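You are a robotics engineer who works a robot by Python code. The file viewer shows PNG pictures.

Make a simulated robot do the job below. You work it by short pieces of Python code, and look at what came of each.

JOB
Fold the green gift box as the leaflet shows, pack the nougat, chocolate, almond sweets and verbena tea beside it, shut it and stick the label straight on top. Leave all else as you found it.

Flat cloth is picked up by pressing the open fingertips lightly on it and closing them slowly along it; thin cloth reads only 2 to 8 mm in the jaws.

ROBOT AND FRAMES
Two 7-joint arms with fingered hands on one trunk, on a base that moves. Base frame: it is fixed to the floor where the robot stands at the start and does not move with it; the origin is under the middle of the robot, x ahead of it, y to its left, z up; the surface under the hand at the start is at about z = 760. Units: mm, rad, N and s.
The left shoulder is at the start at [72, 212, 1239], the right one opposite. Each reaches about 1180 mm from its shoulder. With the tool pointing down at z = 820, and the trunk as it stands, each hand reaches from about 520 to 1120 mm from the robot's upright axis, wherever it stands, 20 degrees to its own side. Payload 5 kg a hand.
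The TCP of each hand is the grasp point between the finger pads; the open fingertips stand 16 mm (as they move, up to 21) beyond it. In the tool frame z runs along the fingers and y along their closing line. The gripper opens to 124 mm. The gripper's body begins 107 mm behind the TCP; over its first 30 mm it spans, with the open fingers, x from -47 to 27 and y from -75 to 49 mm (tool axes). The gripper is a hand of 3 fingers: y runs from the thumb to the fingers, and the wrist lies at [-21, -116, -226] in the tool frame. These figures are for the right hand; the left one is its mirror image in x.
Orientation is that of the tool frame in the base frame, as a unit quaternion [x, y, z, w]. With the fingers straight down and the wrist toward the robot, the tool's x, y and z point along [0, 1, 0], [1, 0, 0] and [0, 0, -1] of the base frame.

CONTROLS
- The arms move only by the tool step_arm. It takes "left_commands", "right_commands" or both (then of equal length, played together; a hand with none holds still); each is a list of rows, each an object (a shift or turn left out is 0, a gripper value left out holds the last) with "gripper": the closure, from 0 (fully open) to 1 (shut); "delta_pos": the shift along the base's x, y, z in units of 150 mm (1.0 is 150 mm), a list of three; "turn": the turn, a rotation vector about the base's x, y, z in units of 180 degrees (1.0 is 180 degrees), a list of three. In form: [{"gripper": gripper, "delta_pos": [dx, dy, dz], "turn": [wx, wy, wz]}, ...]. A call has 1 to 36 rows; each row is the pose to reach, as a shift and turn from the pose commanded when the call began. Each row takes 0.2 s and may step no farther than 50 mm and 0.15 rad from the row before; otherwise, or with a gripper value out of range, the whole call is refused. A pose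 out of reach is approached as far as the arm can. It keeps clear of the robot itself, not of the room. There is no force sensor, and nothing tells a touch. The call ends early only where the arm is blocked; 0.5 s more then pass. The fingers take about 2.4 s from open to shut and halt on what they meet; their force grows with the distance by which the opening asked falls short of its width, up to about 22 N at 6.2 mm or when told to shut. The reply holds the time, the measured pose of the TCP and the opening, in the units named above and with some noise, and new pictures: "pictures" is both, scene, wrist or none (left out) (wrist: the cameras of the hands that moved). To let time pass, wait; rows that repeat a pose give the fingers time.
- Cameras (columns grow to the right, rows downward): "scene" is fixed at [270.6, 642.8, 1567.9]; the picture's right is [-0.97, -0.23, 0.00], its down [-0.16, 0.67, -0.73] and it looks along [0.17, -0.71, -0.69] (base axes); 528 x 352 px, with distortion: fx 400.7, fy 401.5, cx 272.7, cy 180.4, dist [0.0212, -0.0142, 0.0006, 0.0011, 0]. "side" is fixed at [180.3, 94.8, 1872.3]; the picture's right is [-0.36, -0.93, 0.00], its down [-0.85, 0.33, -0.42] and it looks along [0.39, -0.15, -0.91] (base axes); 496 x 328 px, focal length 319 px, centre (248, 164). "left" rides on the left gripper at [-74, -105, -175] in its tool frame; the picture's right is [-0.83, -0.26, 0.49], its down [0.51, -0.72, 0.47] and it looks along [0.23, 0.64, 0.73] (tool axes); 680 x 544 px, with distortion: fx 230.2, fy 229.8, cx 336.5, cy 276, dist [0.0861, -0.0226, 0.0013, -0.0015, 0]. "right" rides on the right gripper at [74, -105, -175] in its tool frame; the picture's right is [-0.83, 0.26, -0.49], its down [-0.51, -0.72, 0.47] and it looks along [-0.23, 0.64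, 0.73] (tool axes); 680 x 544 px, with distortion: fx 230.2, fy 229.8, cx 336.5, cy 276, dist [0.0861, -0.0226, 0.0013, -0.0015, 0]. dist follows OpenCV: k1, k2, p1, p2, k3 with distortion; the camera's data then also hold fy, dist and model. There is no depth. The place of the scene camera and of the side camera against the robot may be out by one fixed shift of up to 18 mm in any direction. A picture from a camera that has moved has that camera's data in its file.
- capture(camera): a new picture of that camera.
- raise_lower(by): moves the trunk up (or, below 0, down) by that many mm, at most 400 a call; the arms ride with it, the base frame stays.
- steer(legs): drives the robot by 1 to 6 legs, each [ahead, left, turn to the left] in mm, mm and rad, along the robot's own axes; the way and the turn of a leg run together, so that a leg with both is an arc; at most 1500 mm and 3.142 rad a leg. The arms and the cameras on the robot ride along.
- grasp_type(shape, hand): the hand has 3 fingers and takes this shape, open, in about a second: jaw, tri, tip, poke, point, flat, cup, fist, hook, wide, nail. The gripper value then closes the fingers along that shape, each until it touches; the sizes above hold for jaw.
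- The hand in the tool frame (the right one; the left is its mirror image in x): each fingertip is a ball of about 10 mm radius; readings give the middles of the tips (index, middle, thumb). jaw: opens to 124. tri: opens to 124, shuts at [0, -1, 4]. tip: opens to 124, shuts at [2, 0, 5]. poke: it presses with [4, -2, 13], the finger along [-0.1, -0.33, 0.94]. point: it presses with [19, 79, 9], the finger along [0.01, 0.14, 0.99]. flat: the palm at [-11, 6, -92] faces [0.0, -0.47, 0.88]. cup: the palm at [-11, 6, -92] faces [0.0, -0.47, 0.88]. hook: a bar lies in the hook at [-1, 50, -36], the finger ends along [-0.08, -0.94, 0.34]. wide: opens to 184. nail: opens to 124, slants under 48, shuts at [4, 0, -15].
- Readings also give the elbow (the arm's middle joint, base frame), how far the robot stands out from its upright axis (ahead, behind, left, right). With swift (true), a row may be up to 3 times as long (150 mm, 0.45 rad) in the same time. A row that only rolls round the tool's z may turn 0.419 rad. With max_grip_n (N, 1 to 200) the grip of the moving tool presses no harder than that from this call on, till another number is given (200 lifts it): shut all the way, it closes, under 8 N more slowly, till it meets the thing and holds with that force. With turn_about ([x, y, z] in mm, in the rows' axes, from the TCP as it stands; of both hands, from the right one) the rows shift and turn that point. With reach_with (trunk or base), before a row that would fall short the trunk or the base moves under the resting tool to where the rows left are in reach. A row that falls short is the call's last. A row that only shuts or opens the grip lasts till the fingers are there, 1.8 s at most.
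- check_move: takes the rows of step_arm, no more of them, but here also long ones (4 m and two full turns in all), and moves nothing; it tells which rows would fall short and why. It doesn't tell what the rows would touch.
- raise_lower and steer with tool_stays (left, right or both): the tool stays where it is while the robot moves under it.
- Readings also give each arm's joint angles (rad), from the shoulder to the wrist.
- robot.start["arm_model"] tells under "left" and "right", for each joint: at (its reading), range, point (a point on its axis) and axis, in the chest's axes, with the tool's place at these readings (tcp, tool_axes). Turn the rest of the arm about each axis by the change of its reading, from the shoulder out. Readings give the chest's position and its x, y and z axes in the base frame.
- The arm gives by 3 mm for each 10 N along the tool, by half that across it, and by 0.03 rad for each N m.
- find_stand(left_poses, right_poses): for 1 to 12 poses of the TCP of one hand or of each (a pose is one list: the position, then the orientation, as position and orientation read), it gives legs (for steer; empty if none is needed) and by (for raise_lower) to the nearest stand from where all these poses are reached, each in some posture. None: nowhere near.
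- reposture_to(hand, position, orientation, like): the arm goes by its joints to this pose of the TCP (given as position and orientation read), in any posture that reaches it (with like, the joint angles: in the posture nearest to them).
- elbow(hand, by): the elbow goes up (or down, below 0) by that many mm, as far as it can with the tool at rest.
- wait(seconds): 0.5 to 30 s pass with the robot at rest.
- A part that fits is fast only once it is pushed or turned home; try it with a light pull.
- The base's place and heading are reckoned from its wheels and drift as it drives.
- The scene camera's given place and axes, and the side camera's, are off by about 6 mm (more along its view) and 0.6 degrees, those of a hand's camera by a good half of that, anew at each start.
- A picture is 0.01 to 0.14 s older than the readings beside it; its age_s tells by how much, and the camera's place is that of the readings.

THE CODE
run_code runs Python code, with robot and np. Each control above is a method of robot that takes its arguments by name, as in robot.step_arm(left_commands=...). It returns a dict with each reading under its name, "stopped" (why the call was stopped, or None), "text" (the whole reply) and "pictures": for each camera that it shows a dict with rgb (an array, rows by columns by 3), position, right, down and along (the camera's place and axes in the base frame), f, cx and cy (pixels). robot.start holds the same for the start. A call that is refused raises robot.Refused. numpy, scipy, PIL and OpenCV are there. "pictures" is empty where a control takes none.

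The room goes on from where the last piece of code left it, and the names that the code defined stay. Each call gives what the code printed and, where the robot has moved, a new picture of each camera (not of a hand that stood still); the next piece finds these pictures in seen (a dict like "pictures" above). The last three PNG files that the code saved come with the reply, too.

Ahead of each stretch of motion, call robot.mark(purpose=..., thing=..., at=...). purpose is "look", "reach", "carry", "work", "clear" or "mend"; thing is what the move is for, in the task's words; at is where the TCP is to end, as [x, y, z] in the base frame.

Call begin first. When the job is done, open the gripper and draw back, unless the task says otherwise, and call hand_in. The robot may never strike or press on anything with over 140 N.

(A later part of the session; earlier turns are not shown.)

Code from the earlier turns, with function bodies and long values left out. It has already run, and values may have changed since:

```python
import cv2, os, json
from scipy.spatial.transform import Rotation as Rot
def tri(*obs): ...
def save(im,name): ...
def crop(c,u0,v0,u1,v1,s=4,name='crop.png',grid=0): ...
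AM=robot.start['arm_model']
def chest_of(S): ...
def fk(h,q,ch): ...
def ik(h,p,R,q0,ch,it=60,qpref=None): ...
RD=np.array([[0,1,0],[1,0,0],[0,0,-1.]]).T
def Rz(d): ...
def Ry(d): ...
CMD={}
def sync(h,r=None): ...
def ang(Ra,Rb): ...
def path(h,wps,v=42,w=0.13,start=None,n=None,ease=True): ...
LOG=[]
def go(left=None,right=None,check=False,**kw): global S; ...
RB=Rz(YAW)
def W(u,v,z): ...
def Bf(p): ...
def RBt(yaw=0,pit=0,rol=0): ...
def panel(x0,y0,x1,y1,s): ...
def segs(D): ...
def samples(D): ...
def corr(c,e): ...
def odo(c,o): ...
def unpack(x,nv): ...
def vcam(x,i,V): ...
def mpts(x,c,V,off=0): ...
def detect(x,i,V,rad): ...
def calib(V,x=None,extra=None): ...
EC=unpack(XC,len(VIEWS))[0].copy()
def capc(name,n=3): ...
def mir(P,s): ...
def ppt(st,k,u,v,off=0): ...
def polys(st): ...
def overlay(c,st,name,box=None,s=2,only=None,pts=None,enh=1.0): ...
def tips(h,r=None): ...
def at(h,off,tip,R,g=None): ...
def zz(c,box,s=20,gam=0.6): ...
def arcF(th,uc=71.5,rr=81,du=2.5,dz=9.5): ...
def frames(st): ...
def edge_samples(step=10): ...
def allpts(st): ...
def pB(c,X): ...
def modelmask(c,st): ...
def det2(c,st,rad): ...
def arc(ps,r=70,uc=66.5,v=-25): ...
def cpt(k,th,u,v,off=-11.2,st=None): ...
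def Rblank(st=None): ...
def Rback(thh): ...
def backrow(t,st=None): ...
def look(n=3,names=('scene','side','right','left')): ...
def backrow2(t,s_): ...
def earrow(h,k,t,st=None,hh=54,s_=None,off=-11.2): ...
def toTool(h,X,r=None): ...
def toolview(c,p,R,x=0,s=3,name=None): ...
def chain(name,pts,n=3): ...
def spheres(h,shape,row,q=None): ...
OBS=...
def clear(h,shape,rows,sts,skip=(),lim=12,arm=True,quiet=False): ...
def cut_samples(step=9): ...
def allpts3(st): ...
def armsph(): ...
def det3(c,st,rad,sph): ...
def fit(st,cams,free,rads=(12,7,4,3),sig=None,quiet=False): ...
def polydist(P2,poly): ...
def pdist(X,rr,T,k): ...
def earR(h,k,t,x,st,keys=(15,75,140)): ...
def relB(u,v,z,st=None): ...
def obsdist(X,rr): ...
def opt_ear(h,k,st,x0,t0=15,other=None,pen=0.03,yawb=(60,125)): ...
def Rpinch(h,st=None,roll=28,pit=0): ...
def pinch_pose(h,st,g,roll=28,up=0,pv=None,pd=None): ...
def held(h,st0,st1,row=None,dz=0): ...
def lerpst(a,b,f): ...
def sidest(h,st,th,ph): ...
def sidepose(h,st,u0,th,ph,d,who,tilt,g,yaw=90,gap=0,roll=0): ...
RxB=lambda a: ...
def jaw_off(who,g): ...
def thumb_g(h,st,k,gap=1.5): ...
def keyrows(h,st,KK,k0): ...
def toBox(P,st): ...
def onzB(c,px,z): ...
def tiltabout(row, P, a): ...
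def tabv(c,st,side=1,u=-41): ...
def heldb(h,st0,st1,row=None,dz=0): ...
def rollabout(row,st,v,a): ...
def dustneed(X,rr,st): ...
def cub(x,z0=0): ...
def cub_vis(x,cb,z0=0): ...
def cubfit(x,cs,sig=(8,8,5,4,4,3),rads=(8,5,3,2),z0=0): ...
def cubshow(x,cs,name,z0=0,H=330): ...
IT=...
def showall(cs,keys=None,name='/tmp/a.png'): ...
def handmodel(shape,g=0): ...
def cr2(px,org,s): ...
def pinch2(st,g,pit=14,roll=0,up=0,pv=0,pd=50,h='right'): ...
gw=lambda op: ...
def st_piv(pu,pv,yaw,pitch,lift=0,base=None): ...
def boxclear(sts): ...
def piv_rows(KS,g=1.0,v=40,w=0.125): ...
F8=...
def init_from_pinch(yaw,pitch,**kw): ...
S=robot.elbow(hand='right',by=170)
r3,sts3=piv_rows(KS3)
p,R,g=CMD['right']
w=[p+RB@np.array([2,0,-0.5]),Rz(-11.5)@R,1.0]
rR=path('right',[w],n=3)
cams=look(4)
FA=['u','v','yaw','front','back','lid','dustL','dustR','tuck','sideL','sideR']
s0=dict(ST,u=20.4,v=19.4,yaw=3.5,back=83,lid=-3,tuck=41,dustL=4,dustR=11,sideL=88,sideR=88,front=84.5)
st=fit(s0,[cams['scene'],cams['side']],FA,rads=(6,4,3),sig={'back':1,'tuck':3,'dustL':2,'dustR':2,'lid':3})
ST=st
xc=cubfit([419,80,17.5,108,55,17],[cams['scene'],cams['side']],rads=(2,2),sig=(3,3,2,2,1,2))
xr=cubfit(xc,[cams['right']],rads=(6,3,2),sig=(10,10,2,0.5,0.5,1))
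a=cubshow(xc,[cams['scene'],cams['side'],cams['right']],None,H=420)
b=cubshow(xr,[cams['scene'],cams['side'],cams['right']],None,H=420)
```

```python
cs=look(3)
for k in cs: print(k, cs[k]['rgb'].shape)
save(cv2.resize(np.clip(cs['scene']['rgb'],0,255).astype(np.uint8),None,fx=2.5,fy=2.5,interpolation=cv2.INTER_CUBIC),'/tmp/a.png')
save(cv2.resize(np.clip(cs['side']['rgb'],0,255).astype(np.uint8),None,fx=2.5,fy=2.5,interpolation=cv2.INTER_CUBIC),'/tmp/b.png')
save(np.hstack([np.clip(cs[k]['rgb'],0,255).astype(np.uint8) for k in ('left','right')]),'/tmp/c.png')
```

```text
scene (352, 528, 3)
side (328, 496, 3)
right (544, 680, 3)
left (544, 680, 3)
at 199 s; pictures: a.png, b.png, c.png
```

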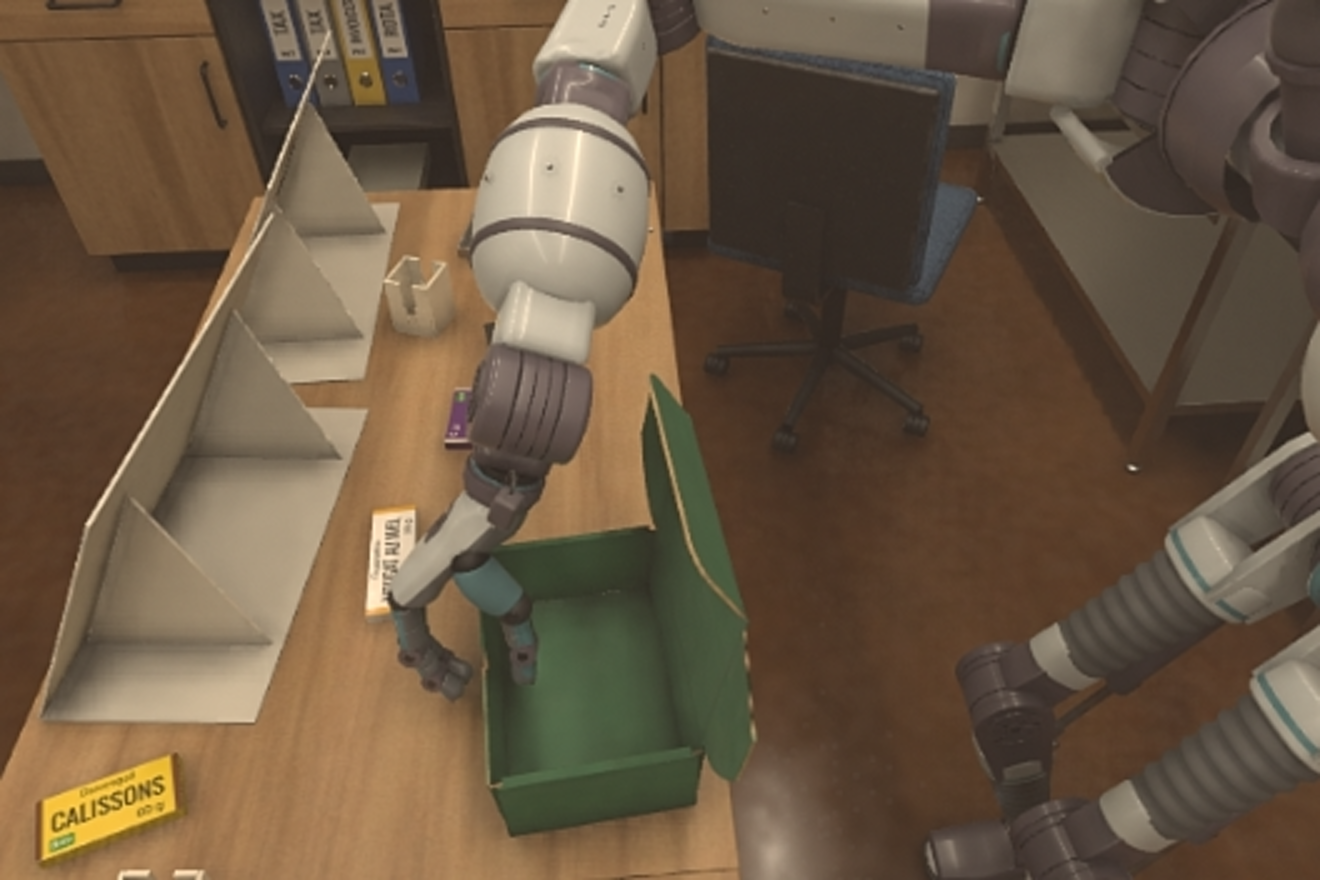

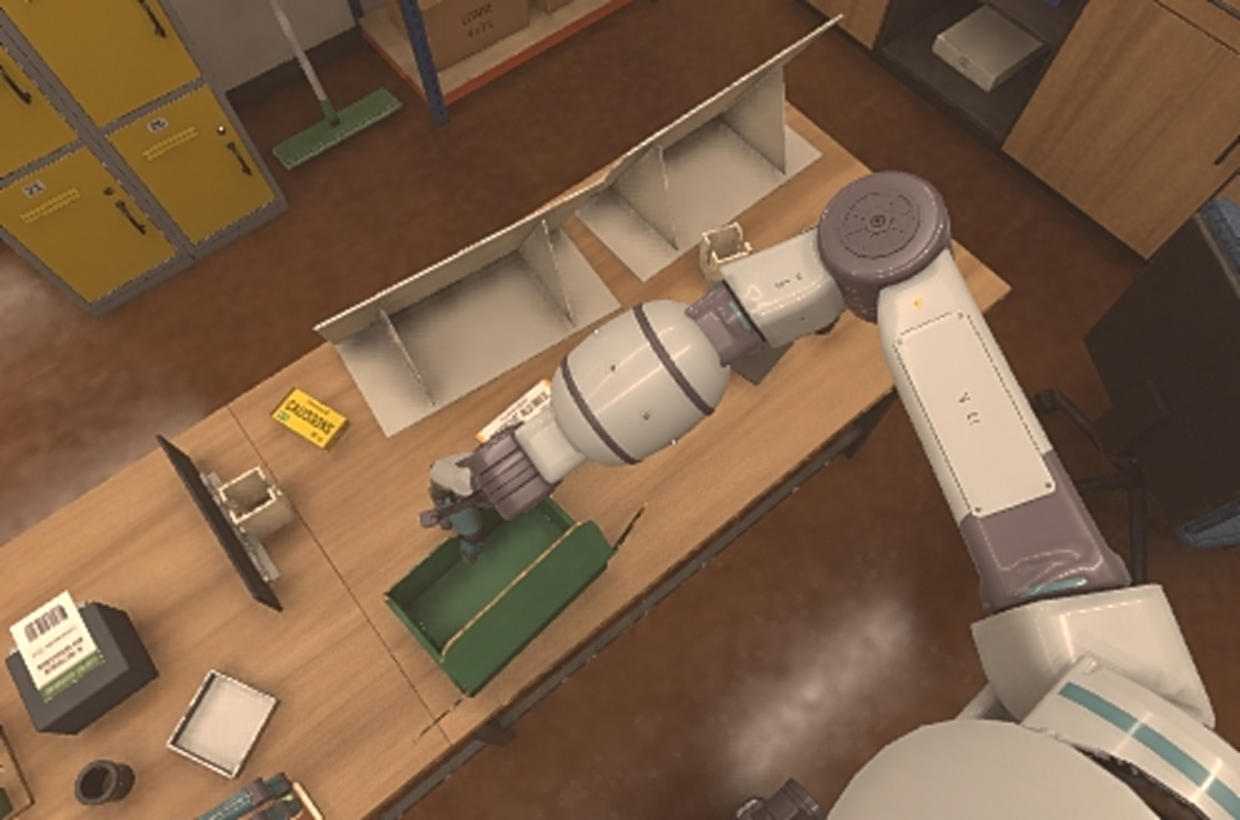

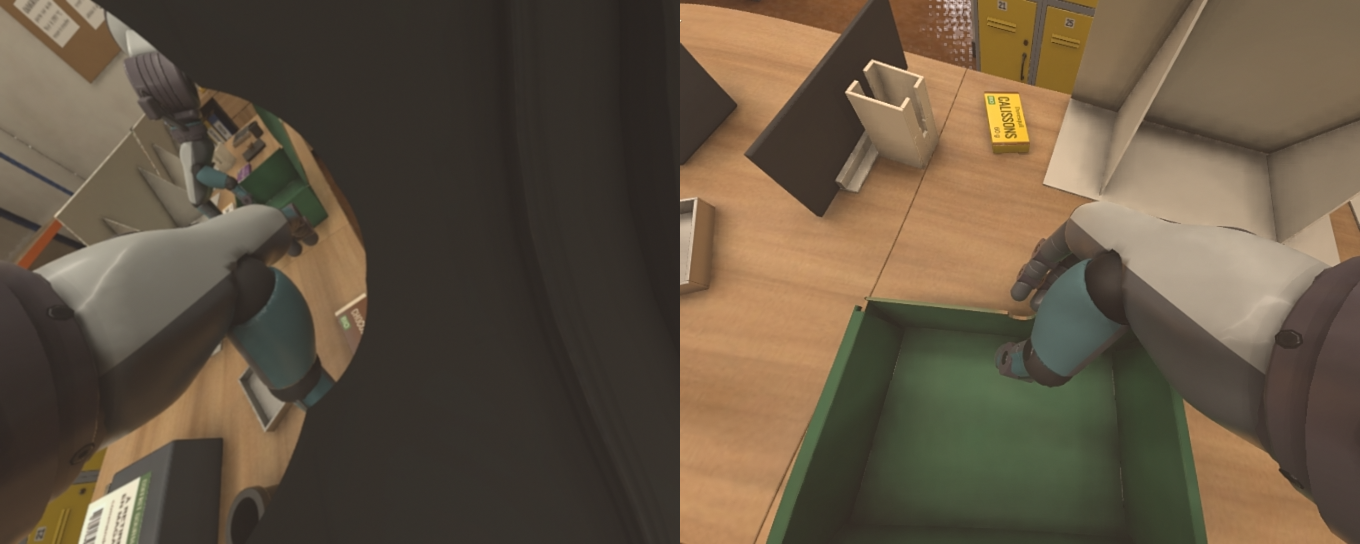

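```python
sync('right'); sync('left'); print(CMD['right'][2],CMD['left'][2])
R0=CMD['right'][1]; p0=Bf(CMD['right'][0]); print(p0, Bf(CMD['left'][0]))
ch=chest_of(S)
for h in('left','right'):
    pp,RR,pts,axs=fk(h,np.array(S[h+'_joint angles']),ch); print(h,[Bf(x).round() for x in pts], np.array(AM[h]['range']).round(2).tolist())
def family(h,p,R,q0,n=12):
    out=[]; q=np.array(q0,float); q,ep,er,pts=ik(h,p,R,q,ch,it=80)
    for sgn in (1,-1):
        qq=q.copy()
        for k in range(n):
            pp,RR,pts,axs=fk(h,qq,ch); J=np.vstack([np.cross(axs,pp-pts).T/300,axs.T]); N=np.linalg.svd(J)[2][-1]
            if k==0: N0=N*sgn*np.sign(N[np.argmax(abs(N))])
            N=N*np.sign(N@N0); N0=N
            qq=qq+0.25*N
            for _ in range(5):
                pp,RR,pts,axs=fk(h,qq,ch); J=np.vstack([np.cross(axs,pp-pts).T/300,axs.T])
                qq=qq+np.linalg.pinv(J)@np.r_[(p-pp)/300,Rot.from_matrix(R@RR.T).as_rotvec()]
            rg=np.array(AM[h]['range']); m=min((qq-rg[:,0]).min(),(rg[:,1]-qq).min())
            if m<0: break
            cam=p+R@np.array([77*(1 if h=='right' else -1),-110,-185]); w,e=pts[5],pts[3]
            dc=min(np.linalg.norm(cam-(w+(e-w)*f))-r-21 for f,r in((0.18,42),(0.36,68),(0.5,70)))
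            out.append((sgn*(k+1),qq.round(2),Bf(pts[3]).round(),round(m,2),round(dc)))
    for o in sorted(out,key=lambda o:o[0]): print(o)
print('choc pick'); family('left',W(-30,430,5),RBt(-93,0),S['left_joint angles'])
print('choc place'); family('left',W(10,20,10),RBt(-87,0),S['left_joint angles'])
print('nougat pick'); family('right',W(211,-160,5),RBt(93,0),S['right_joint angles'])
```

```text
0.7608695652173914 0.0
[104.8  19.3  52.8] [-38.1 440.1 117. ]
left [array([-508.,  125.,  478.]), array([-508.,  209.,  478.]), array([-498.,  335.,  411.]), array([-438.,  629.,  258.]), array([-293.,  626.,  274.]), array([ -9., 555., 342.]), array([-11., 521., 298.])] [[-1.15, 2.97], [-0.4, 2.57], [-2.57, 2.57], [0.03, 2.51], [-2.86, 2.86], [-2.01, 2.01], [-3.0, 3.0]]
right [array([-508., -131.,  478.]), array([-509., -215.,  478.]), array([-387., -292.,  482.]), array([ -87., -444.,  474.]), array([ -23., -329.,  411.]), array([ 41., -64., 286.]), array([ 62., -54., 236.])] [[-1.15, 2.97], [-0.4, 2.57], [-2.57, 2.57], [0.03, 2.51], [-2.86, 2.86], [-2.01, 2.01], [-3.0, 3.0]]
choc pick
(-11, array([ 2.3,  1.3, -2.5,  1.7,  2.4, -0.9, -1.7]), array([-340.,  658.,  494.]), np.float64(0.11), 35)
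(-10, array([ 2.2,  1.3, -2.3,  1.7,  2.3, -0.9, -1.7]), array([-353.,  663.,  475.]), np.float64(0.29), 31)
(-9, array([ 2. ,  1.3, -2.1,  1.7,  2.2, -0.9, -1.6]), array([-363.,  666.,  458.]), np.float64(0.47), 28)
(-8, array([ 1.9,  1.4, -1.9,  1.7,  2.2, -1. , -1.6]), array([-371.,  667.,  443.]), np.float64(0.65), 25)
(-7, array([ 1.7,  1.4, -1.7,  1.7,  2.1, -1. , -1.6]), array([-379.,  668.,  429.]), np.float64(0.71), 22)
(-6, array([ 1.6,  1.4, -1.5,  1.7,  2.1, -1. , -1.6]), array([-385.,  668.,  416.]), np.float64(0.75), 20)
(-5, array([ 1.4,  1.4, -1.4,  1.7,  2.1, -1.1, -1.5]), array([-392.,  668.,  402.]), np.float64(0.79), 17)
(-4, array([ 1.2,  1.3, -1.2,  1.7,  2. , -1.1, -1.5]), array([-398.,  667.,  387.]), np.float64(0.79), 14)
(-3, array([ 1.1,  1.3, -1. ,  1.7,  2. , -1.1, -1.5]), array([-405.,  665.,  371.]), np.float64(0.79), 11)
(-2, array([ 0.9,  1.3, -0.8,  1.7,  1.9, -1.2, -1.5]), array([-413.,  661.,  351.]), np.float64(0.79), 7)
(-1, array([ 0.8,  1.2, -0.6,  1.7,  1.9, -1.2, -1.5]), array([-421.,  655.,  325.]), np.float64(0.76), 2)
(1, array([ 0.6,  1.1, -0.3,  1.7,  1.7, -1.4, -1.4]), array([-437.,  627.,  254.]), np.float64(0.57), -12)
(2, array([ 0.6,  1. , -0.1,  1.7,  1.6, -1.6, -1.4]), array([-442.,  601.,  210.]), np.float64(0.45), -20)
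(3, array([ 0.6,  0.8,  0. ,  1.7,  1.5, -1.7, -1.4]), array([-440.,  567.,  167.]), np.float64(0.31), -28)
(4, array([ 0.6,  0.7,  0.1,  1.7,  1.4, -1.8, -1.4]), array([-433.,  526.,  127.]), np.float64(0.18), -33)
(5, array([ 0.6,  0.6,  0.2,  1.7,  1.3, -2. , -1.4]), array([-419.,  481.,   94.]), np.float64(0.04), -33)
choc place
(-12, array([ 2.3,  0.5, -2.5,  1.9,  2.5, -0.1, -1.1]), array([-81., 408., 569.]), np.float64(0.04), 78)
(-11, array([ 2.3,  0.5, -2.5,  1.9,  2.4, -0.2, -1. ]), array([-84., 418., 560.]), np.float64(0.07), 77)
(-10, array([ 2.3,  0.5, -2.5,  1.9,  2.2, -0.2, -0.8]), array([-88., 430., 547.]), np.float64(0.12), 76)
(-9, array([ 2.2,  0.6, -2.4,  1.9,  2. , -0.2, -0.7]), array([-94., 447., 529.]), np.float64(0.19), 75)
(-8, array([ 2.2,  0.6, -2.3,  1.9,  1.9, -0.3, -0.6]), array([-104.,  467.,  501.]), np.float64(0.29), 72)
(-7, array([ 2.1,  0.7, -2.1,  1.9,  1.7, -0.4, -0.5]), array([-117.,  487.,  466.]), np.float64(0.42), 69)
(-6, array([ 1.9,  0.7, -2. ,  1.9,  1.6, -0.5, -0.5]), array([-133.,  504.,  426.]), np.float64(0.58), 65)
(-5, array([ 1.8,  0.8, -1.8,  1.9,  1.6, -0.7, -0.5]), array([-150.,  515.,  386.]), np.float64(0.6), 60)
(-4, array([ 1.7,  0.8, -1.6,  1.9,  1.5, -0.8, -0.5]), array([-167.,  520.,  346.]), np.float64(0.6), 55)
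(-3, array([ 1.6,  0.8, -1.5,  1.9,  1.4, -0.8, -0.5]), array([-186.,  520.,  307.]), np.float64(0.6), 50)
(-2, array([ 1.4,  0.8, -1.3,  1.9,  1.4, -1. , -0.5]), array([-204.,  514.,  267.]), np.float64(0.6), 44)
(-1, array([ 1.3,  0.7, -1.1,  1.9,  1.3, -1.1, -0.6]), array([-224.,  503.,  227.]), np.float64(0.6), 38)
(1, array([ 1.1,  0.6, -0.8,  1.9,  1.2, -1.3, -0.6]), array([-266.,  459.,  148.]), np.float64(0.6), 23)
(2, array([ 0.9,  0.5, -0.7,  1.9,  1.1, -1.4, -0.7]), array([-288.,  425.,  111.]), np.float64(0.59), 14)
(3, array([ 0.9,  0.4, -0.5,  1.9,  1.1, -1.5, -0.7]), array([-308.,  382.,   78.]), np.float64(0.47), 5)
(4, array([ 0.8,  0.3, -0.4,  1.9,  1. , -1.7, -0.8]), array([-327.,  333.,   52.]), np.float64(0.35), -5)
(5, array([ 0.8,  0.2, -0.3,  1.9,  0.9, -1.8, -0.9]), array([-343.,  278.,   33.]), np.float64(0.24), -15)
(6, array([ 0.7,  0. , -0.2,  1.9,  0.8, -1.9, -1. ]), array([-355.,  221.,   24.]), np.float64(0.13), -23)
(7, array([ 0.7, -0.1, -0.1,  1.9,  0.6, -2. , -1.1]), array([-363.,  165.,   23.]), np.float64(0.05), -31)
nougat pick
(-7, array([ 2.1,  0.6, -2.3,  1.2,  2.7, -0.8, -1.6]), array([ -86., -441.,  482.]), np.float64(0.13), 37)
(-6, array([ 2. ,  0.6, -2.2,  1.2,  2.6, -0.8, -1.5]), array([ -95., -457.,  458.]), np.float64(0.29), 33)
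(-5, array([ 2. ,  0.6, -2. ,  1.2,  2.4, -0.9, -1.4]), array([-105., -469.,  432.]), np.float64(0.45), 29)
(-4, array([ 1.9,  0.7, -1.9,  1.2,  2.3, -0.9, -1.4]), array([-115., -478.,  404.]), np.float64(0.59), 25)
(-3, array([ 1.8,  0.7, -1.7,  1.2,  2.1, -1. , -1.3]), array([-125., -483.,  375.]), np.float64(0.73), 21)
(-2, array([ 1.7,  0.7, -1.5,  1.2,  2. , -1.1, -1.3]), array([-135., -484.,  345.]), np.float64(0.86), 16)
(-1, array([ 1.6,  0.7, -1.4,  1.2,  1.9, -1.1, -1.2]), array([-145., -481.,  314.]), np.float64(0.88), 10)
(1, array([ 1.4,  0.6, -1. ,  1.2,  1.6, -1.3, -1.2]), array([-164., -459.,  252.]), np.float64(0.7), -1)
(2, array([ 1.3,  0.5, -0.8,  1.2,  1.5, -1.4, -1.2]), array([-172., -440.,  221.]), np.float64(0.61), -8)
(3, array([ 1.3,  0.5, -0.7,  1.2,  1.4, -1.5, -1.2]), array([-180., -416.,  193.]), np.float64(0.52), -14)
(4, array([ 1.2,  0.4, -0.5,  1.2,  1.2, -1.6, -1.2]), array([-186., -386.,  168.]), np.float64(0.42), -21)
(5, array([ 1.2,  0.3, -0.3,  1.2,  1.1, -1.7, -1.3]), array([-190., -352.,  147.]), np.float64(0.32), -27)
(6, array([ 1.1,  0.2, -0.2,  1.2,  1. , -1.8, -1.3]), array([-192., -314.,  132.]), np.float64(0.24), -31)
(7, array([ 1.1,  0.1, -0.1,  1.2,  0.8, -1.9, -1.4]), array([-191., -275.,  124.]), np.float64(0.16), -33)
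(8, array([ 1.1,  0. ,  0.1,  1.2,  0.7, -1.9, -1.5]), array([-189., -236.,  121.]), np.float64(0.09), -32)
(9, array([ 1.1, -0.1,  0.2,  1.2,  0.5, -2. , -1.6]), array([-185., -198.,  125.]), np.float64(0.03), -29)
at 199 s; pictures: none, as the robot has not moved
```

```python
OBS['choc']=(-42,430,-3,40,80,12)
g0=CMD['right'][2]
wp=[(W(108,17,105),R0,g0),(W(160,-50,135),RBt(30,5,8),0.45),(W(205,-160,100),RBt(93,0),0.0)]
rr_=path('right',wp); print(len(rr_)); clear('right','wide',rr_,ST,lim=30); go(right=rr_,check=True);
```

```text
17
right [(14.1, 0, 'mtip', 'front'), (15.9, 0, 'middle', 'front'), (18.8, 16, 'wrist', 'easel'), (21.1, 0, 'itip', 'front'), (21.2, 0, 'ttip', 'front'), (26.3, 0, 'thumb', 'front'), (27.3, 16, 'cuff', 'easel'), (29.5, 0, 'index', 'front')]
every row is in reach
right fingertips at the last pose, as now bent (base frame): [[679.0, 82.0, 855.0], [701.0, 92.0, 855.0], [712.0, 25.0, 857.0]]
at 199 s; pictures: scene, side
```

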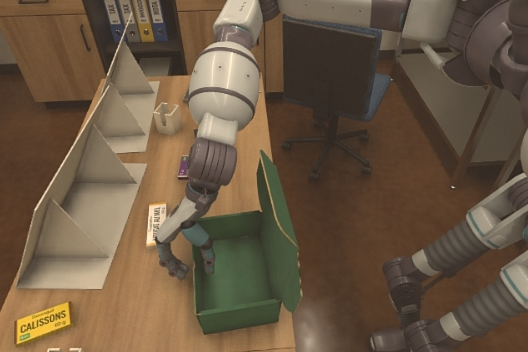

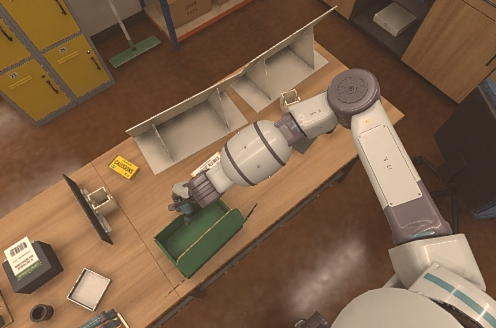

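```python
for a,b in (((88,525),(316,328)),((270,210),(603,184))):
    X,e=tri((cs['scene'],cr2(a,(0,0),2.5)),(cs['side'],cr2(b,(0,0),2.5))); print(Bf(X),e)
a=crop(cs['side']['rgb'],110,40,290,190,s=6,name='/tmp/a.png')
b=crop(cs['scene']['rgb'],0,60,200,300,s=4,name='/tmp/b.png')
```

```text
[358.8   4.  262. ] [0.1, 0.1]
[ 295.4 -403.4  272.6] [4.0, 4.0]
at 199 s; pictures: a.png, b.png
```

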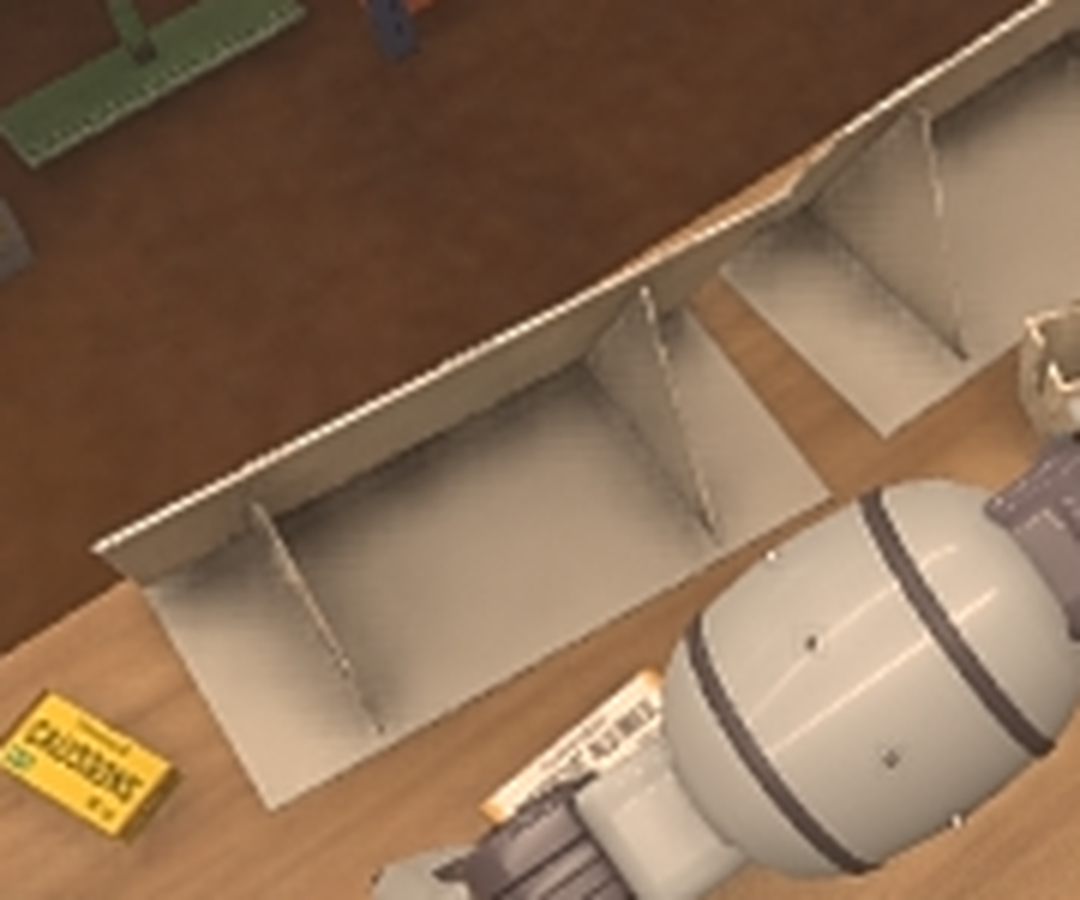

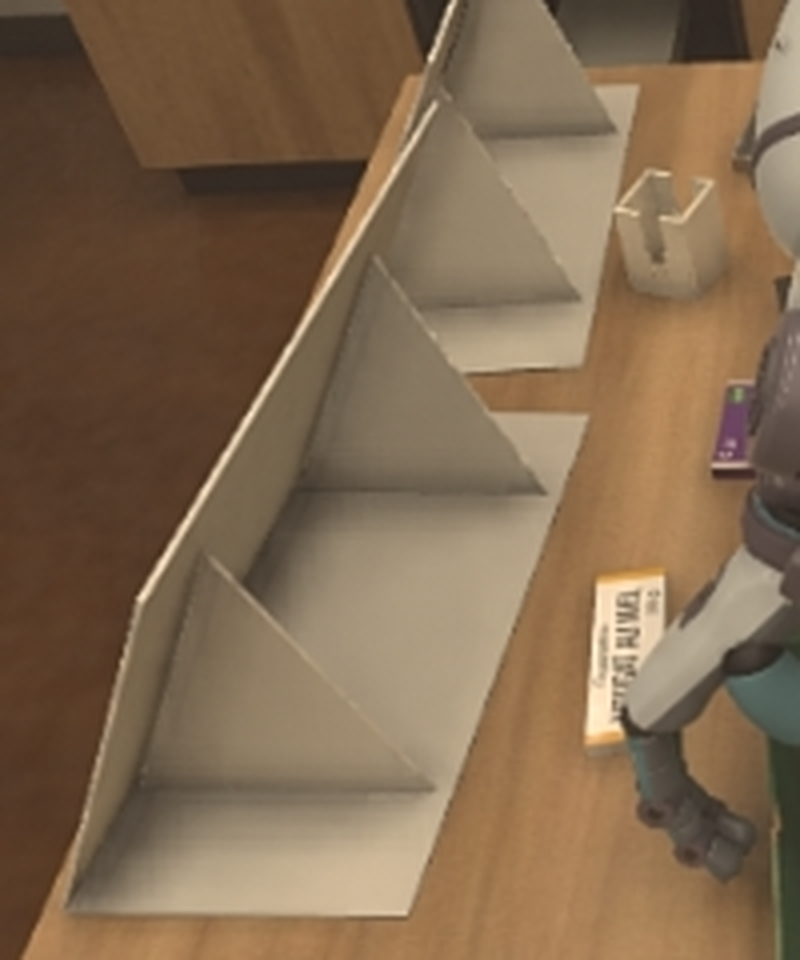

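```python
robot.mark(purpose='reach',thing='nougat',at=W(205,-160,100).tolist())
r=go(right=rr_)
if not r['stopped']:
    robot.mark(purpose='reach',thing='chocolate',at=CMD['left'][0].tolist())
    S=robot.elbow(hand='left',by=190); print(S['stopped'],S['left_joint angles'],Bf(np.array(S['left_elbow'])),Bf(np.array(S['right_elbow']))); sync('left')
    cs=look(3)
    save(np.hstack([np.clip(cs[k]['rgb'],0,255).astype(np.uint8) for k in ('left','right')]),'/tmp/c.png')
```

```text
right at [699.0, 55.5, 862.1] err [-2.1 -1.5  2.1] rot err 0.005 open 155.6 q [1.944, 0.731, -1.74, 1.377, 2.168, -1.019, -1.223]
None [1.524, 1.447, -1.297, 1.819, 2.112, -1.21, -1.449] [-419.8  680.9  440.9] [-128.4 -508.6  434.2]
at 207 s; pictures: scene, right, side, c.png
```

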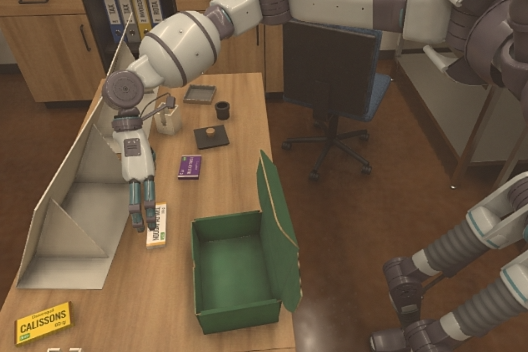

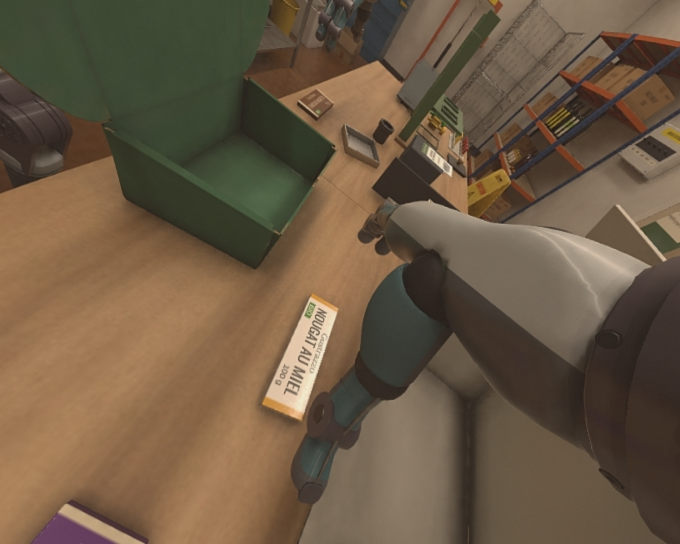

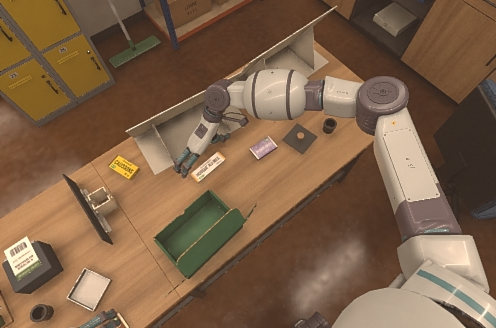

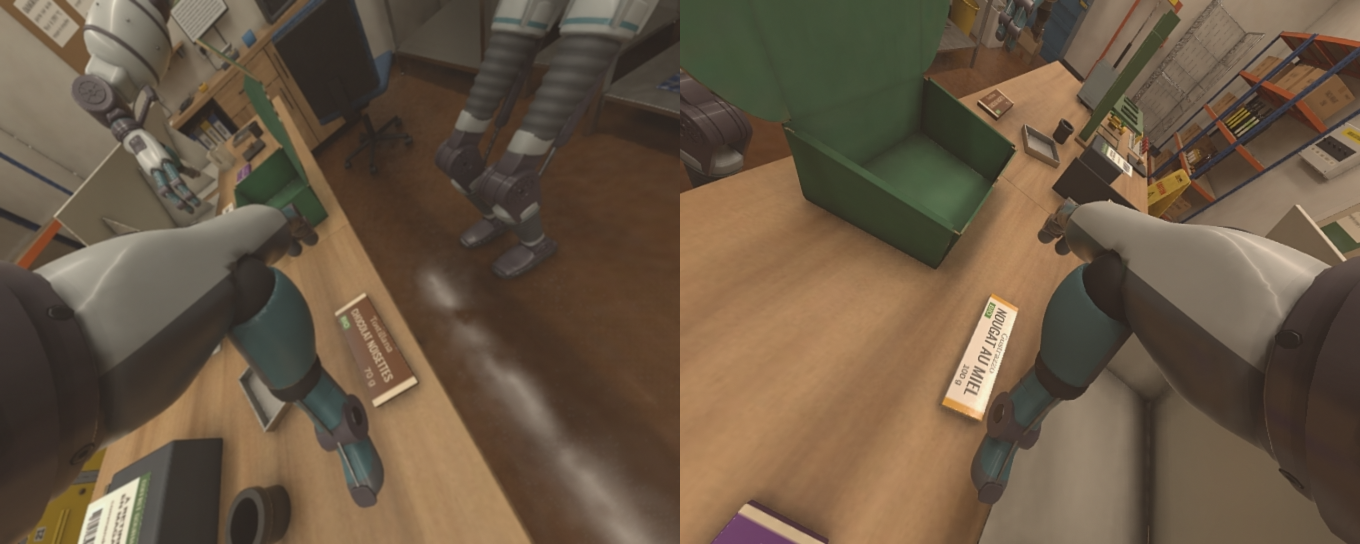

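```python
cl,cr_=cs['left'],cs['right']
for px in ((336,312),(364,294),(418,381),(378,406)): print('choc',onzB(cl,px,10).round(1))
for px in ((312,294),(339,306),(301,420),(262,404)): print('noug',onzB(cr_,px,12).round(1))
crop(cl['rgb'],320,280,440,420,s=7,name='/tmp/a.png'); crop(cr_['rgb'],240,280,360,435,s=6,name='/tmp/b.png')
print(S['right_opening'],S['right_fingertips'])
crop(cr_['rgb'],280,70,360,130,s=10,name='/tmp/c.png');
```

```text
choc [ -6.4 356.8  10. ]
choc [-57.2 356.2  10. ]
choc [-65.1 487.3  10. ]
choc [-12.8 490.7  10. ]
noug [183.8 -92.1  12. ]
noug [227.2 -84.3  12. ]
noug [ 234.1 -228.2   12. ]
noug [ 190.4 -231.2   12. ]
183.9 [[8.4, 100.7, -19.5], [-16.2, 101.9, -18.0], [0.2, -103.5, -18.9]]
at 207 s; pictures: a.png, b.png, c.png
```

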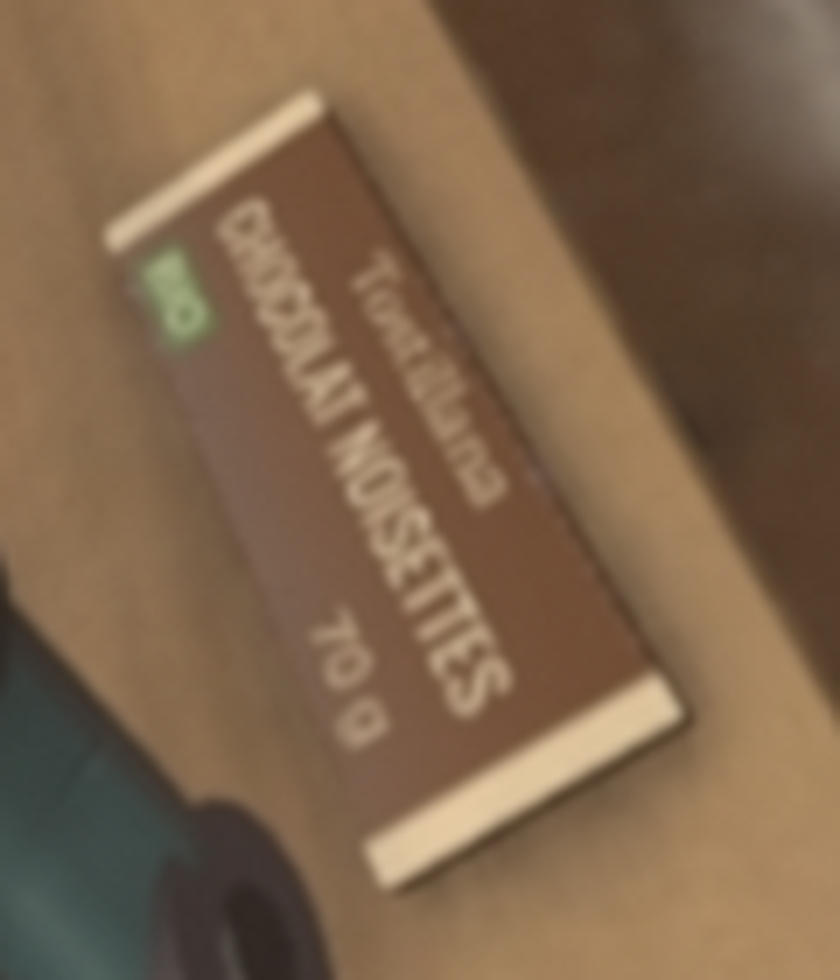

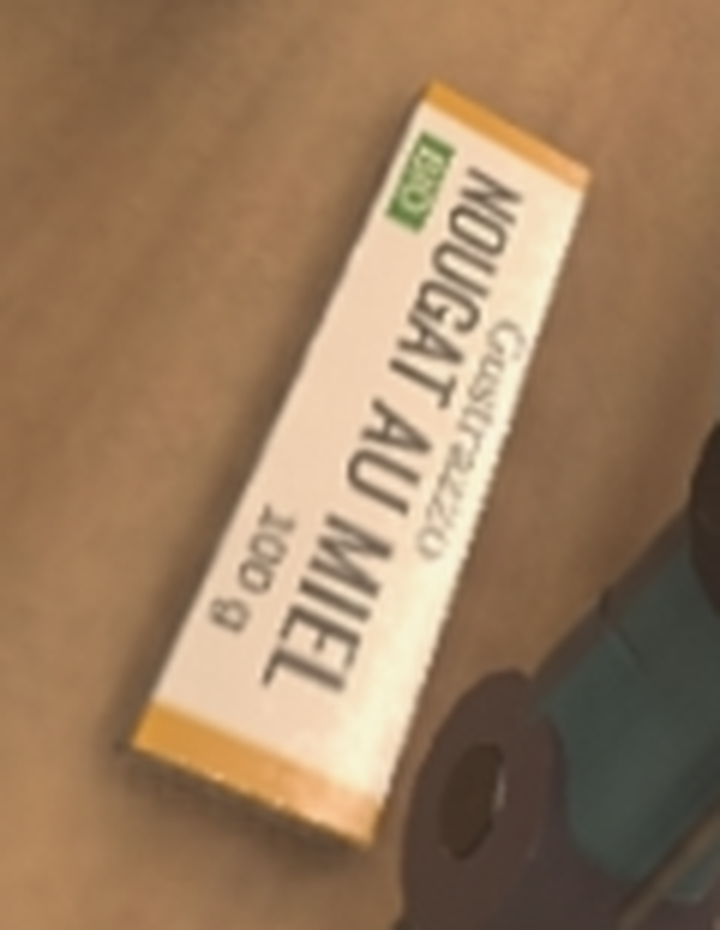

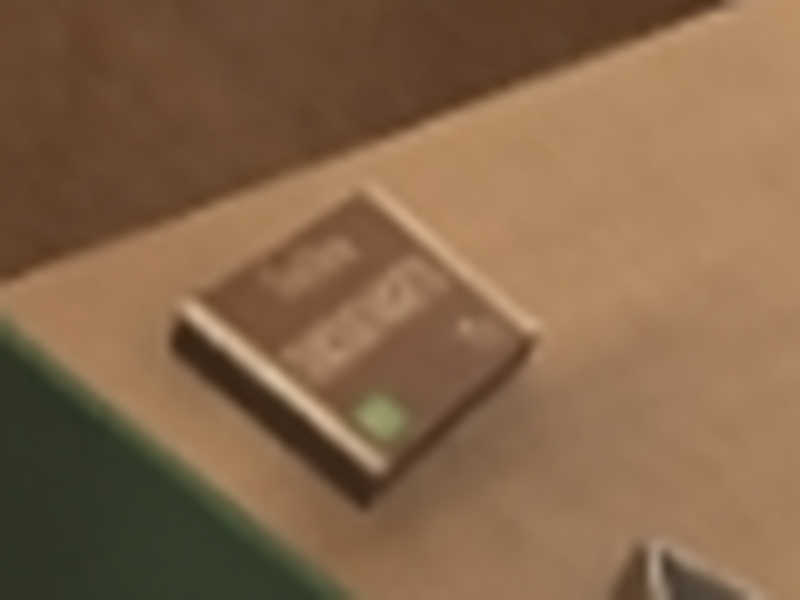

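```python
al=[cs[k] for k in ('scene','side','right','left')]
IT['choc']=cubfit(np.array([-35.5,422.5,3,52,132,11.]),[cl,cr_],sig=(8,8,5,6,6,4),rads=(5,3,2,2))
IT['nougat']=cubfit(np.array([209,-159,3,44,141,12.]),[cs['scene'],cs['side'],cr_],sig=(8,8,5,6,6,4),rads=(4,3,2,2))
IT['verbena']=cubfit(np.array([133,-375,-1.4,56,86,16.]),[cs['scene'],cs['side']],sig=(8,8,5,6,6,4),rads=(3,2,2))
IT['calis']=cubfit(np.array([419,80,17.4,100,54,12.]),[cs['scene'],cs['side']],sig=(8,8,5,6,6,4),rads=(3,2,2))
print(IT)
showall(al)
for px,o,s,c,z in (([(102,233),(314,88),(688,714),(386,892)],(320,280),7,cl,11),([(433,80),(594,167),(369,845),(131,745)],(240,280),6,cr_,12)):
    P=np.array([onzB(c,cr2(p,o,s),z) for p in px]); print(P.round(1),P.mean(0).round(1))
for a,b in (((102,233),(380,480)),((314,88),(177,305)),((688,714),(367,184)),((386,892),(542,330))):
    X,e=tri((cl,cr2(a,(320,280),7)),(cr_,cr2(b,(280,70),10))); print(Bf(X).round(1),e)
ST=fit(ST,al,['u','v','yaw','front','back','lid','tuck','dustL','dustR'],rads=(5,3,2),sig=dict(back=3,tuck=4,dustL=4,dustR=4,lid=3))
save(np.hstack([overlay(cs['scene'],ST,None,(170,130,330,350),s=3),overlay(cr_,ST,None,(0,0,360,330),s=2)]),'/tmp/b.png')
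```

```text
68 [-36.9 423.3   2.2  50.8 126.6   9.2] [0.2 0.4 0.4 0.5 0.9 0.5]
104 [ 210.  -159.2    2.9   42.4  137.6   12.3] [0.3 0.4 0.4 0.6 0.9 1.3]
64 [ 133.5 -374.7   -5.9   55.2   90.9    9.8] [0.5 0.9 1.1 1.1 1.7 1.8]
64 [420.7  79.3  17.4  96.6  51.1  10.3] [0.5 0.5 0.8 0.8 0.9 1.2]
{'nougat': array([ 210. , -159.2,    2.9,   42.4,  137.6,   12.3]), 'verbena': array([ 133.5, -374.7,   -5.9,   55.2,   90.9,    9.8]), 'choc': array([-36.9, 423.3,   2.2,  50.8, 126.6,   9.2]), 'calis': array([420.7,  79.3,  17.4,  96.6,  51.1,  10.3])}
[[ -3.5 356.9  11. ]
 [-59.2 354.5  11. ]
 [-64.8 487.9  11. ]
 [ -9.2 490.3  11. ]] [-34.2 422.4  11. ]
[[ 182.8  -90.8   12. ]
 [ 227.4  -86.8   12. ]
 [ 234.3 -228.5   12. ]
 [ 189.8 -231.3   12. ]] [ 208.6 -159.3   12. ]
[ -2.8 356.2   9.9] [0.2, 0.2]
[-59.3 354.2  10.6] [0.2, 0.2]
[-64.6 487.8  10.5] [0.1, 0.1]
[ -8.7 490.5  11.5] [0.6, 0.6]
[214, 237, 65, 87] rms 0.77 {'u': '21.8(0.2)', 'v': '19.3(0.2)', 'yaw': '3.8(0.1)', 'front': '85.1(0.3)', 'back': '80.2(0.3)', 'lid': '-0.5(0.4)', 'tuck': '40.4(0.4)', 'dustL': '5.2(0.4)', 'dustR': '12.2(0.5)'}
at 207 s; pictures: a.png, b.png
```

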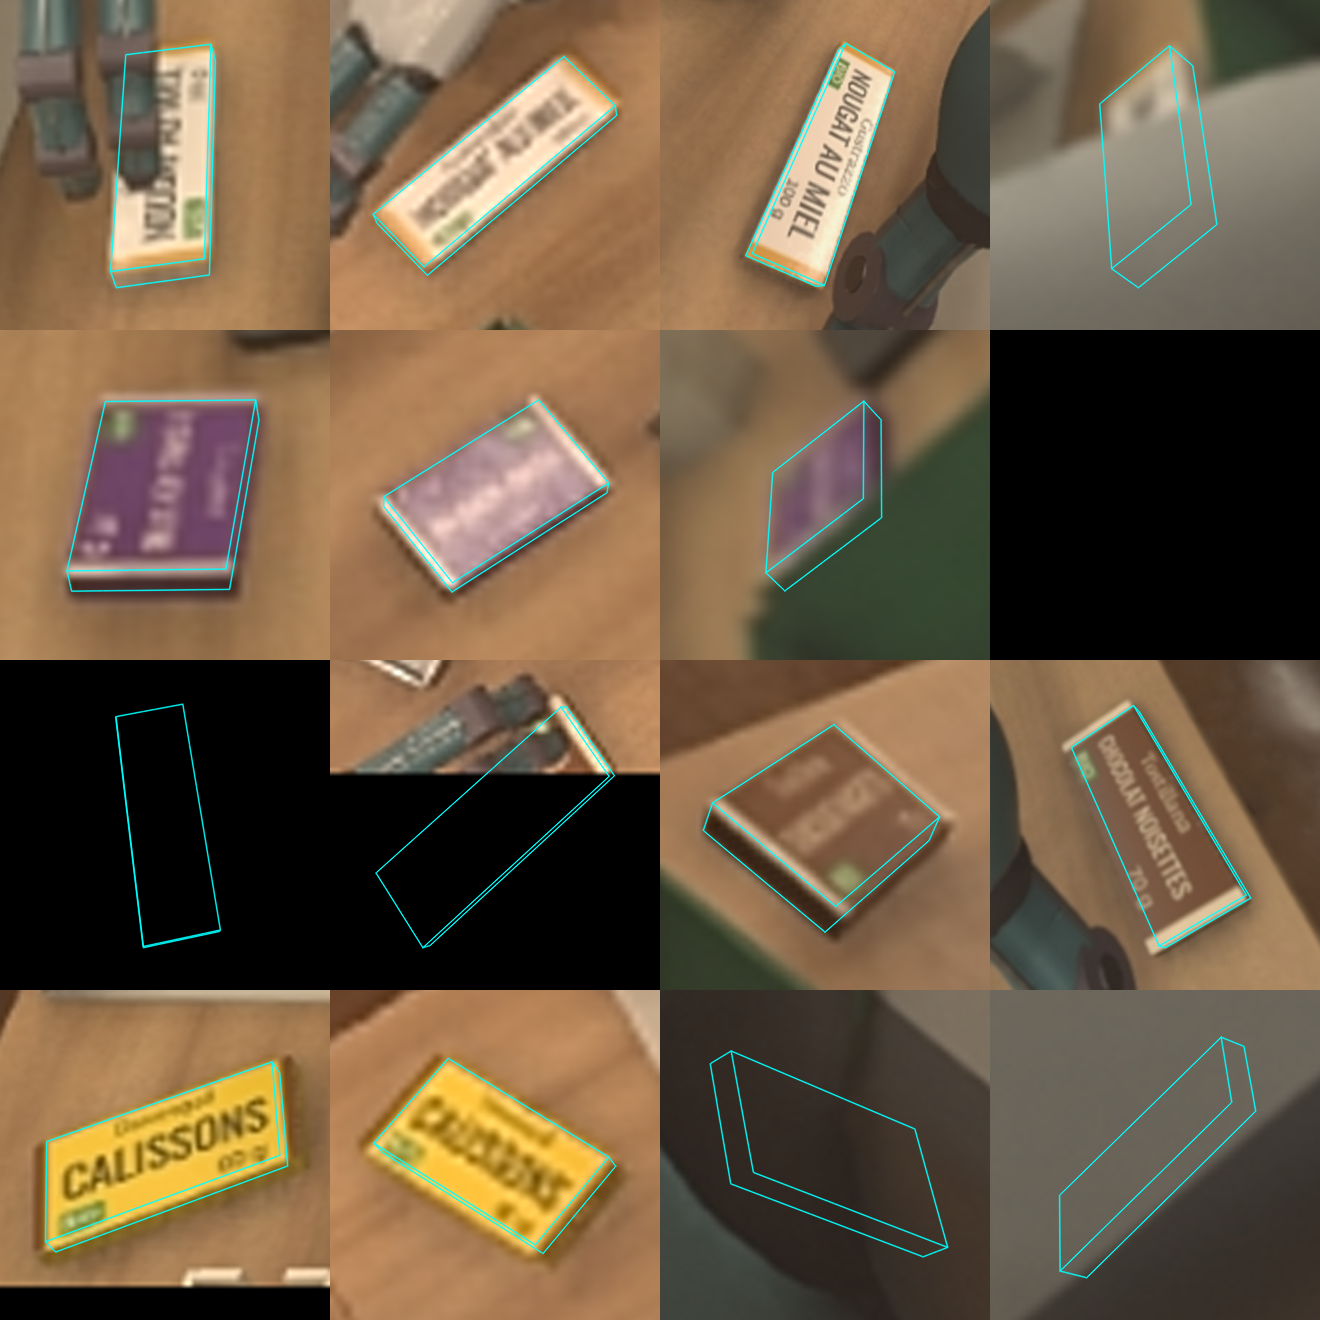

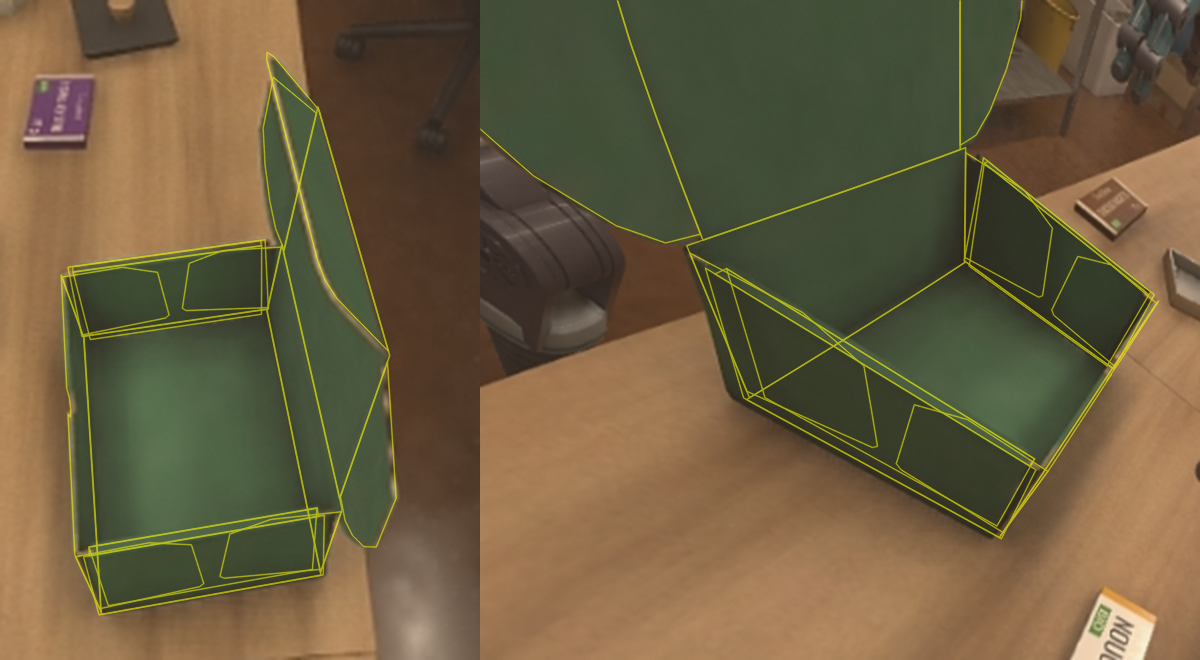

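```python
IT['choc']=np.array([-33.9,422.2,2.4,56,134,10.5]); IT['nougat']=np.array([209.2,-159.3,2.9,44.5,141,12.])
OBS['choc']=(-33.9,422.2,2.4,28,67,10.5); OBS['nougat']=(209.2,-159.3,2.9,22.3,70.5,12)
for l in LOG[-60:]:
    for h in('left','right'):
        if l.get(h+'_shape')=='wide' and 100<l[h+'_opening']<180: print(h,l[h+'_opening'],l[h+'_fingertips'])
print(tips('right'),tips('left'))
yb=ST['yaw']
def Rlean(yaw,lean): return RB@Rz(yb)@Ry(lean)@Rz(yaw-yb)@RD   # lean>0: wrist toward +u (box frame)
print((RB.T@Rlean(93,10))[:,2])
def boxrow(u,v,z,yawrel,lean,g): return [W(*relB(u,v,z)),Rlean(yawrel+yb,lean),g]
g=gw(141)
rows=path('right',[boxrow(44,-5,115,90,10,g),boxrow(40,-3,65,90,9,g),boxrow(30,0,15,90,0,g)],start=[W(209,-159,110),RBt(93,0),g],v=20)
clear('right','wide',rows,ST,lim=25,skip=[('*','nougat')])
g=gw(134)
rows=path('left',[boxrow(42,5,115,-90,12,g),boxrow(36,3,70,-90,12,g),boxrow(5,0,35,-90,12,g),boxrow(-18,0,16,-90,12,g)],start=[W(40,260,125),RBt(-88,0),g],v=20)
clear('left','wide',rows,ST,lim=25,skip=[('*','choc')]); print(len(rows))
```

```text
right 155.6 [[8.3, 78.0, -0.8], [-15.7, 79.8, 0.1], [0.3, -81.2, -3.1]]
[[ 187.9  -60.3  121.7]
 [ 212.4  -57.8  120.2]
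 [ 206.9 -263.8  120.3]] [[-50.7 339.1 137. ]
 [-27.6 337.3 135.3]
 [-31.4 542.6 136.9]]
[-0.2 -0.  -1. ]
right [(3.9, 17, 'mtip', 'base'), (4.9, 17, 'itip', 'base'), (5.1, 17, 'ttip', 'base'), (6.2, 17, 'mtip', 'table'), (7.2, 17, 'itip', 'table'), (7.4, 17, 'ttip', 'table'), (11.6, 17, 'middle', 'base'), (13.3, 14, 'middle', 'front'), (13.9, 17, 'middle', 'table'), (14.8, 14, 'mtip', 'front'), (16.9, 17, 'thumb', 'base'), (19.2, 17, 'thumb', 'table'), (22.0, 15, 'ttip', 'inR'), (22.5, 14, 'ttip', 'earFR'), (22.6, 13, 'ttip', 'topR'), (23.0, 6, 'ttip', 'sideR'), (23.7, 17, 'mtip', 'inL'), (23.9, 5, 'itip', 'front'), (24.3, 17, 'middle', 'inL'), (24.4, 17, 'itip', 'inL')]
left [(-0.9, 18, 'mtip', 'base'), (1.4, 18, 'mtip', 'table'), (3.8, 18, 'ttip', 'base'), (5.2, 18, 'itip', 'base'), (6.1, 18, 'ttip', 'table'), (6.6, 18, 'middle', 'base'), (7.5, 18, 'itip', 'table'), (8.9, 18, 'middle', 'table'), (15.4, 18, 'thumb', 'base'), (17.3, 13, 'middle', 'front'), (17.7, 18, 'thumb', 'table'), (18.2, 13, 'mtip', 'front'), (22.2, 13, 'ttip', 'inL'), (22.2, 13, 'ttip', 'topL')]
19
at 207 s; pictures: none, as the robot has not moved
```

```python
g=gw(141)
rows=path('right',[boxrow(28,-8,118,90,0,g),boxrow(27,0,65,90,0,g),boxrow(25,0,12,90,0,g)],start=[W(209,-159,110),RBt(93,0),g],v=20)
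clear('right','wide',rows,ST,lim=22,skip=[('*','nougat'),('*','base'),('*','table')])
g=gw(134)
rows=path('left',[boxrow(22,8,118,-90,7,g),boxrow(12,0,70,-90,7,g),boxrow(-10,0,32,-90,7,g),boxrow(-22,0,15,-90,7,g)],start=[W(40,260,125),RBt(-88,0),g],v=20)
clear('left','wide',rows,ST,lim=22,skip=[('*','choc'),('*','base'),('*','table')]); print(len(rows))
# picks
def itemrow(k,du,dv,z,yawrel,lean,g):
    x=IT[k]; P=np.array([x[0],x[1],0])+Rz(x[2])@np.array([du,dv,z]); return [W(*P),RB@Rz(x[2])@Ry(lean)@Rz(yawrel)@RD,g]
pr=path('right',[itemrow('nougat',-1,0,50,90,0,gw(172)),itemrow('nougat',-1.5,0,9,90,0,gw(160))],v=30)
pl=path('left',[itemrow('choc',6,0,55,-90,2,gw(168)),itemrow('choc',6,0,10.5,-90,2,gw(154))],v=34)
print(len(pr),len(pl))
clear('right','wide',pr,ST,lim=22); clear('left','wide',pl,ST,lim=22); go(left=pl,right=pr,check=True);
```

```text
right [(12.6, 12, 'cam', 'tuck')]
left [(14.5, 18, 'cam', 'dustL'), (14.7, 18, 'cam', 'lid')]
19
4 5
right [(-4.1, 2, 'wrist', 'easel'), (7.2, 3, 'mtip', 'table'), (7.4, 3, 'ttip', 'table'), (8.2, 3, 'itip', 'table'), (9.5, 3, 'ttip', 'nougat'), (10.1, 3, 'itip', 'nougat'), (10.2, 3, 'mtip', 'nougat'), (11.6, 3, 'thumb', 'nougat'), (12.8, 3, 'middle', 'nougat'), (14.9, 3, 'middle', 'table'), (19.0, 3, 'thumb', 'table')]
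left [(5.9, 4, 'mtip', 'table'), (7.0, 4, 'ttip', 'table'), (7.8, 4, 'itip', 'table'), (10.4, 4, 'ttip', 'choc'), (10.7, 4, 'mtip', 'choc'), (10.8, 4, 'itip', 'choc'), (12.9, 4, 'thumb', 'choc'), (13.4, 4, 'middle', 'choc'), (13.6, 4, 'middle', 'table'), (18.7, 4, 'thumb', 'table')]
every row is in reach
left fingertips at the last pose, as now bent (base frame): [[314.0, 430.0, 790.0], [336.0, 439.0, 788.0], [244.0, 622.0, 791.0]]
right fingertips at the last pose, as now bent (base frame): [[654.0, 148.0, 788.0], [676.0, 158.0, 787.0], [741.0, -37.0, 788.0]]
at 207 s; pictures: scene, side
```

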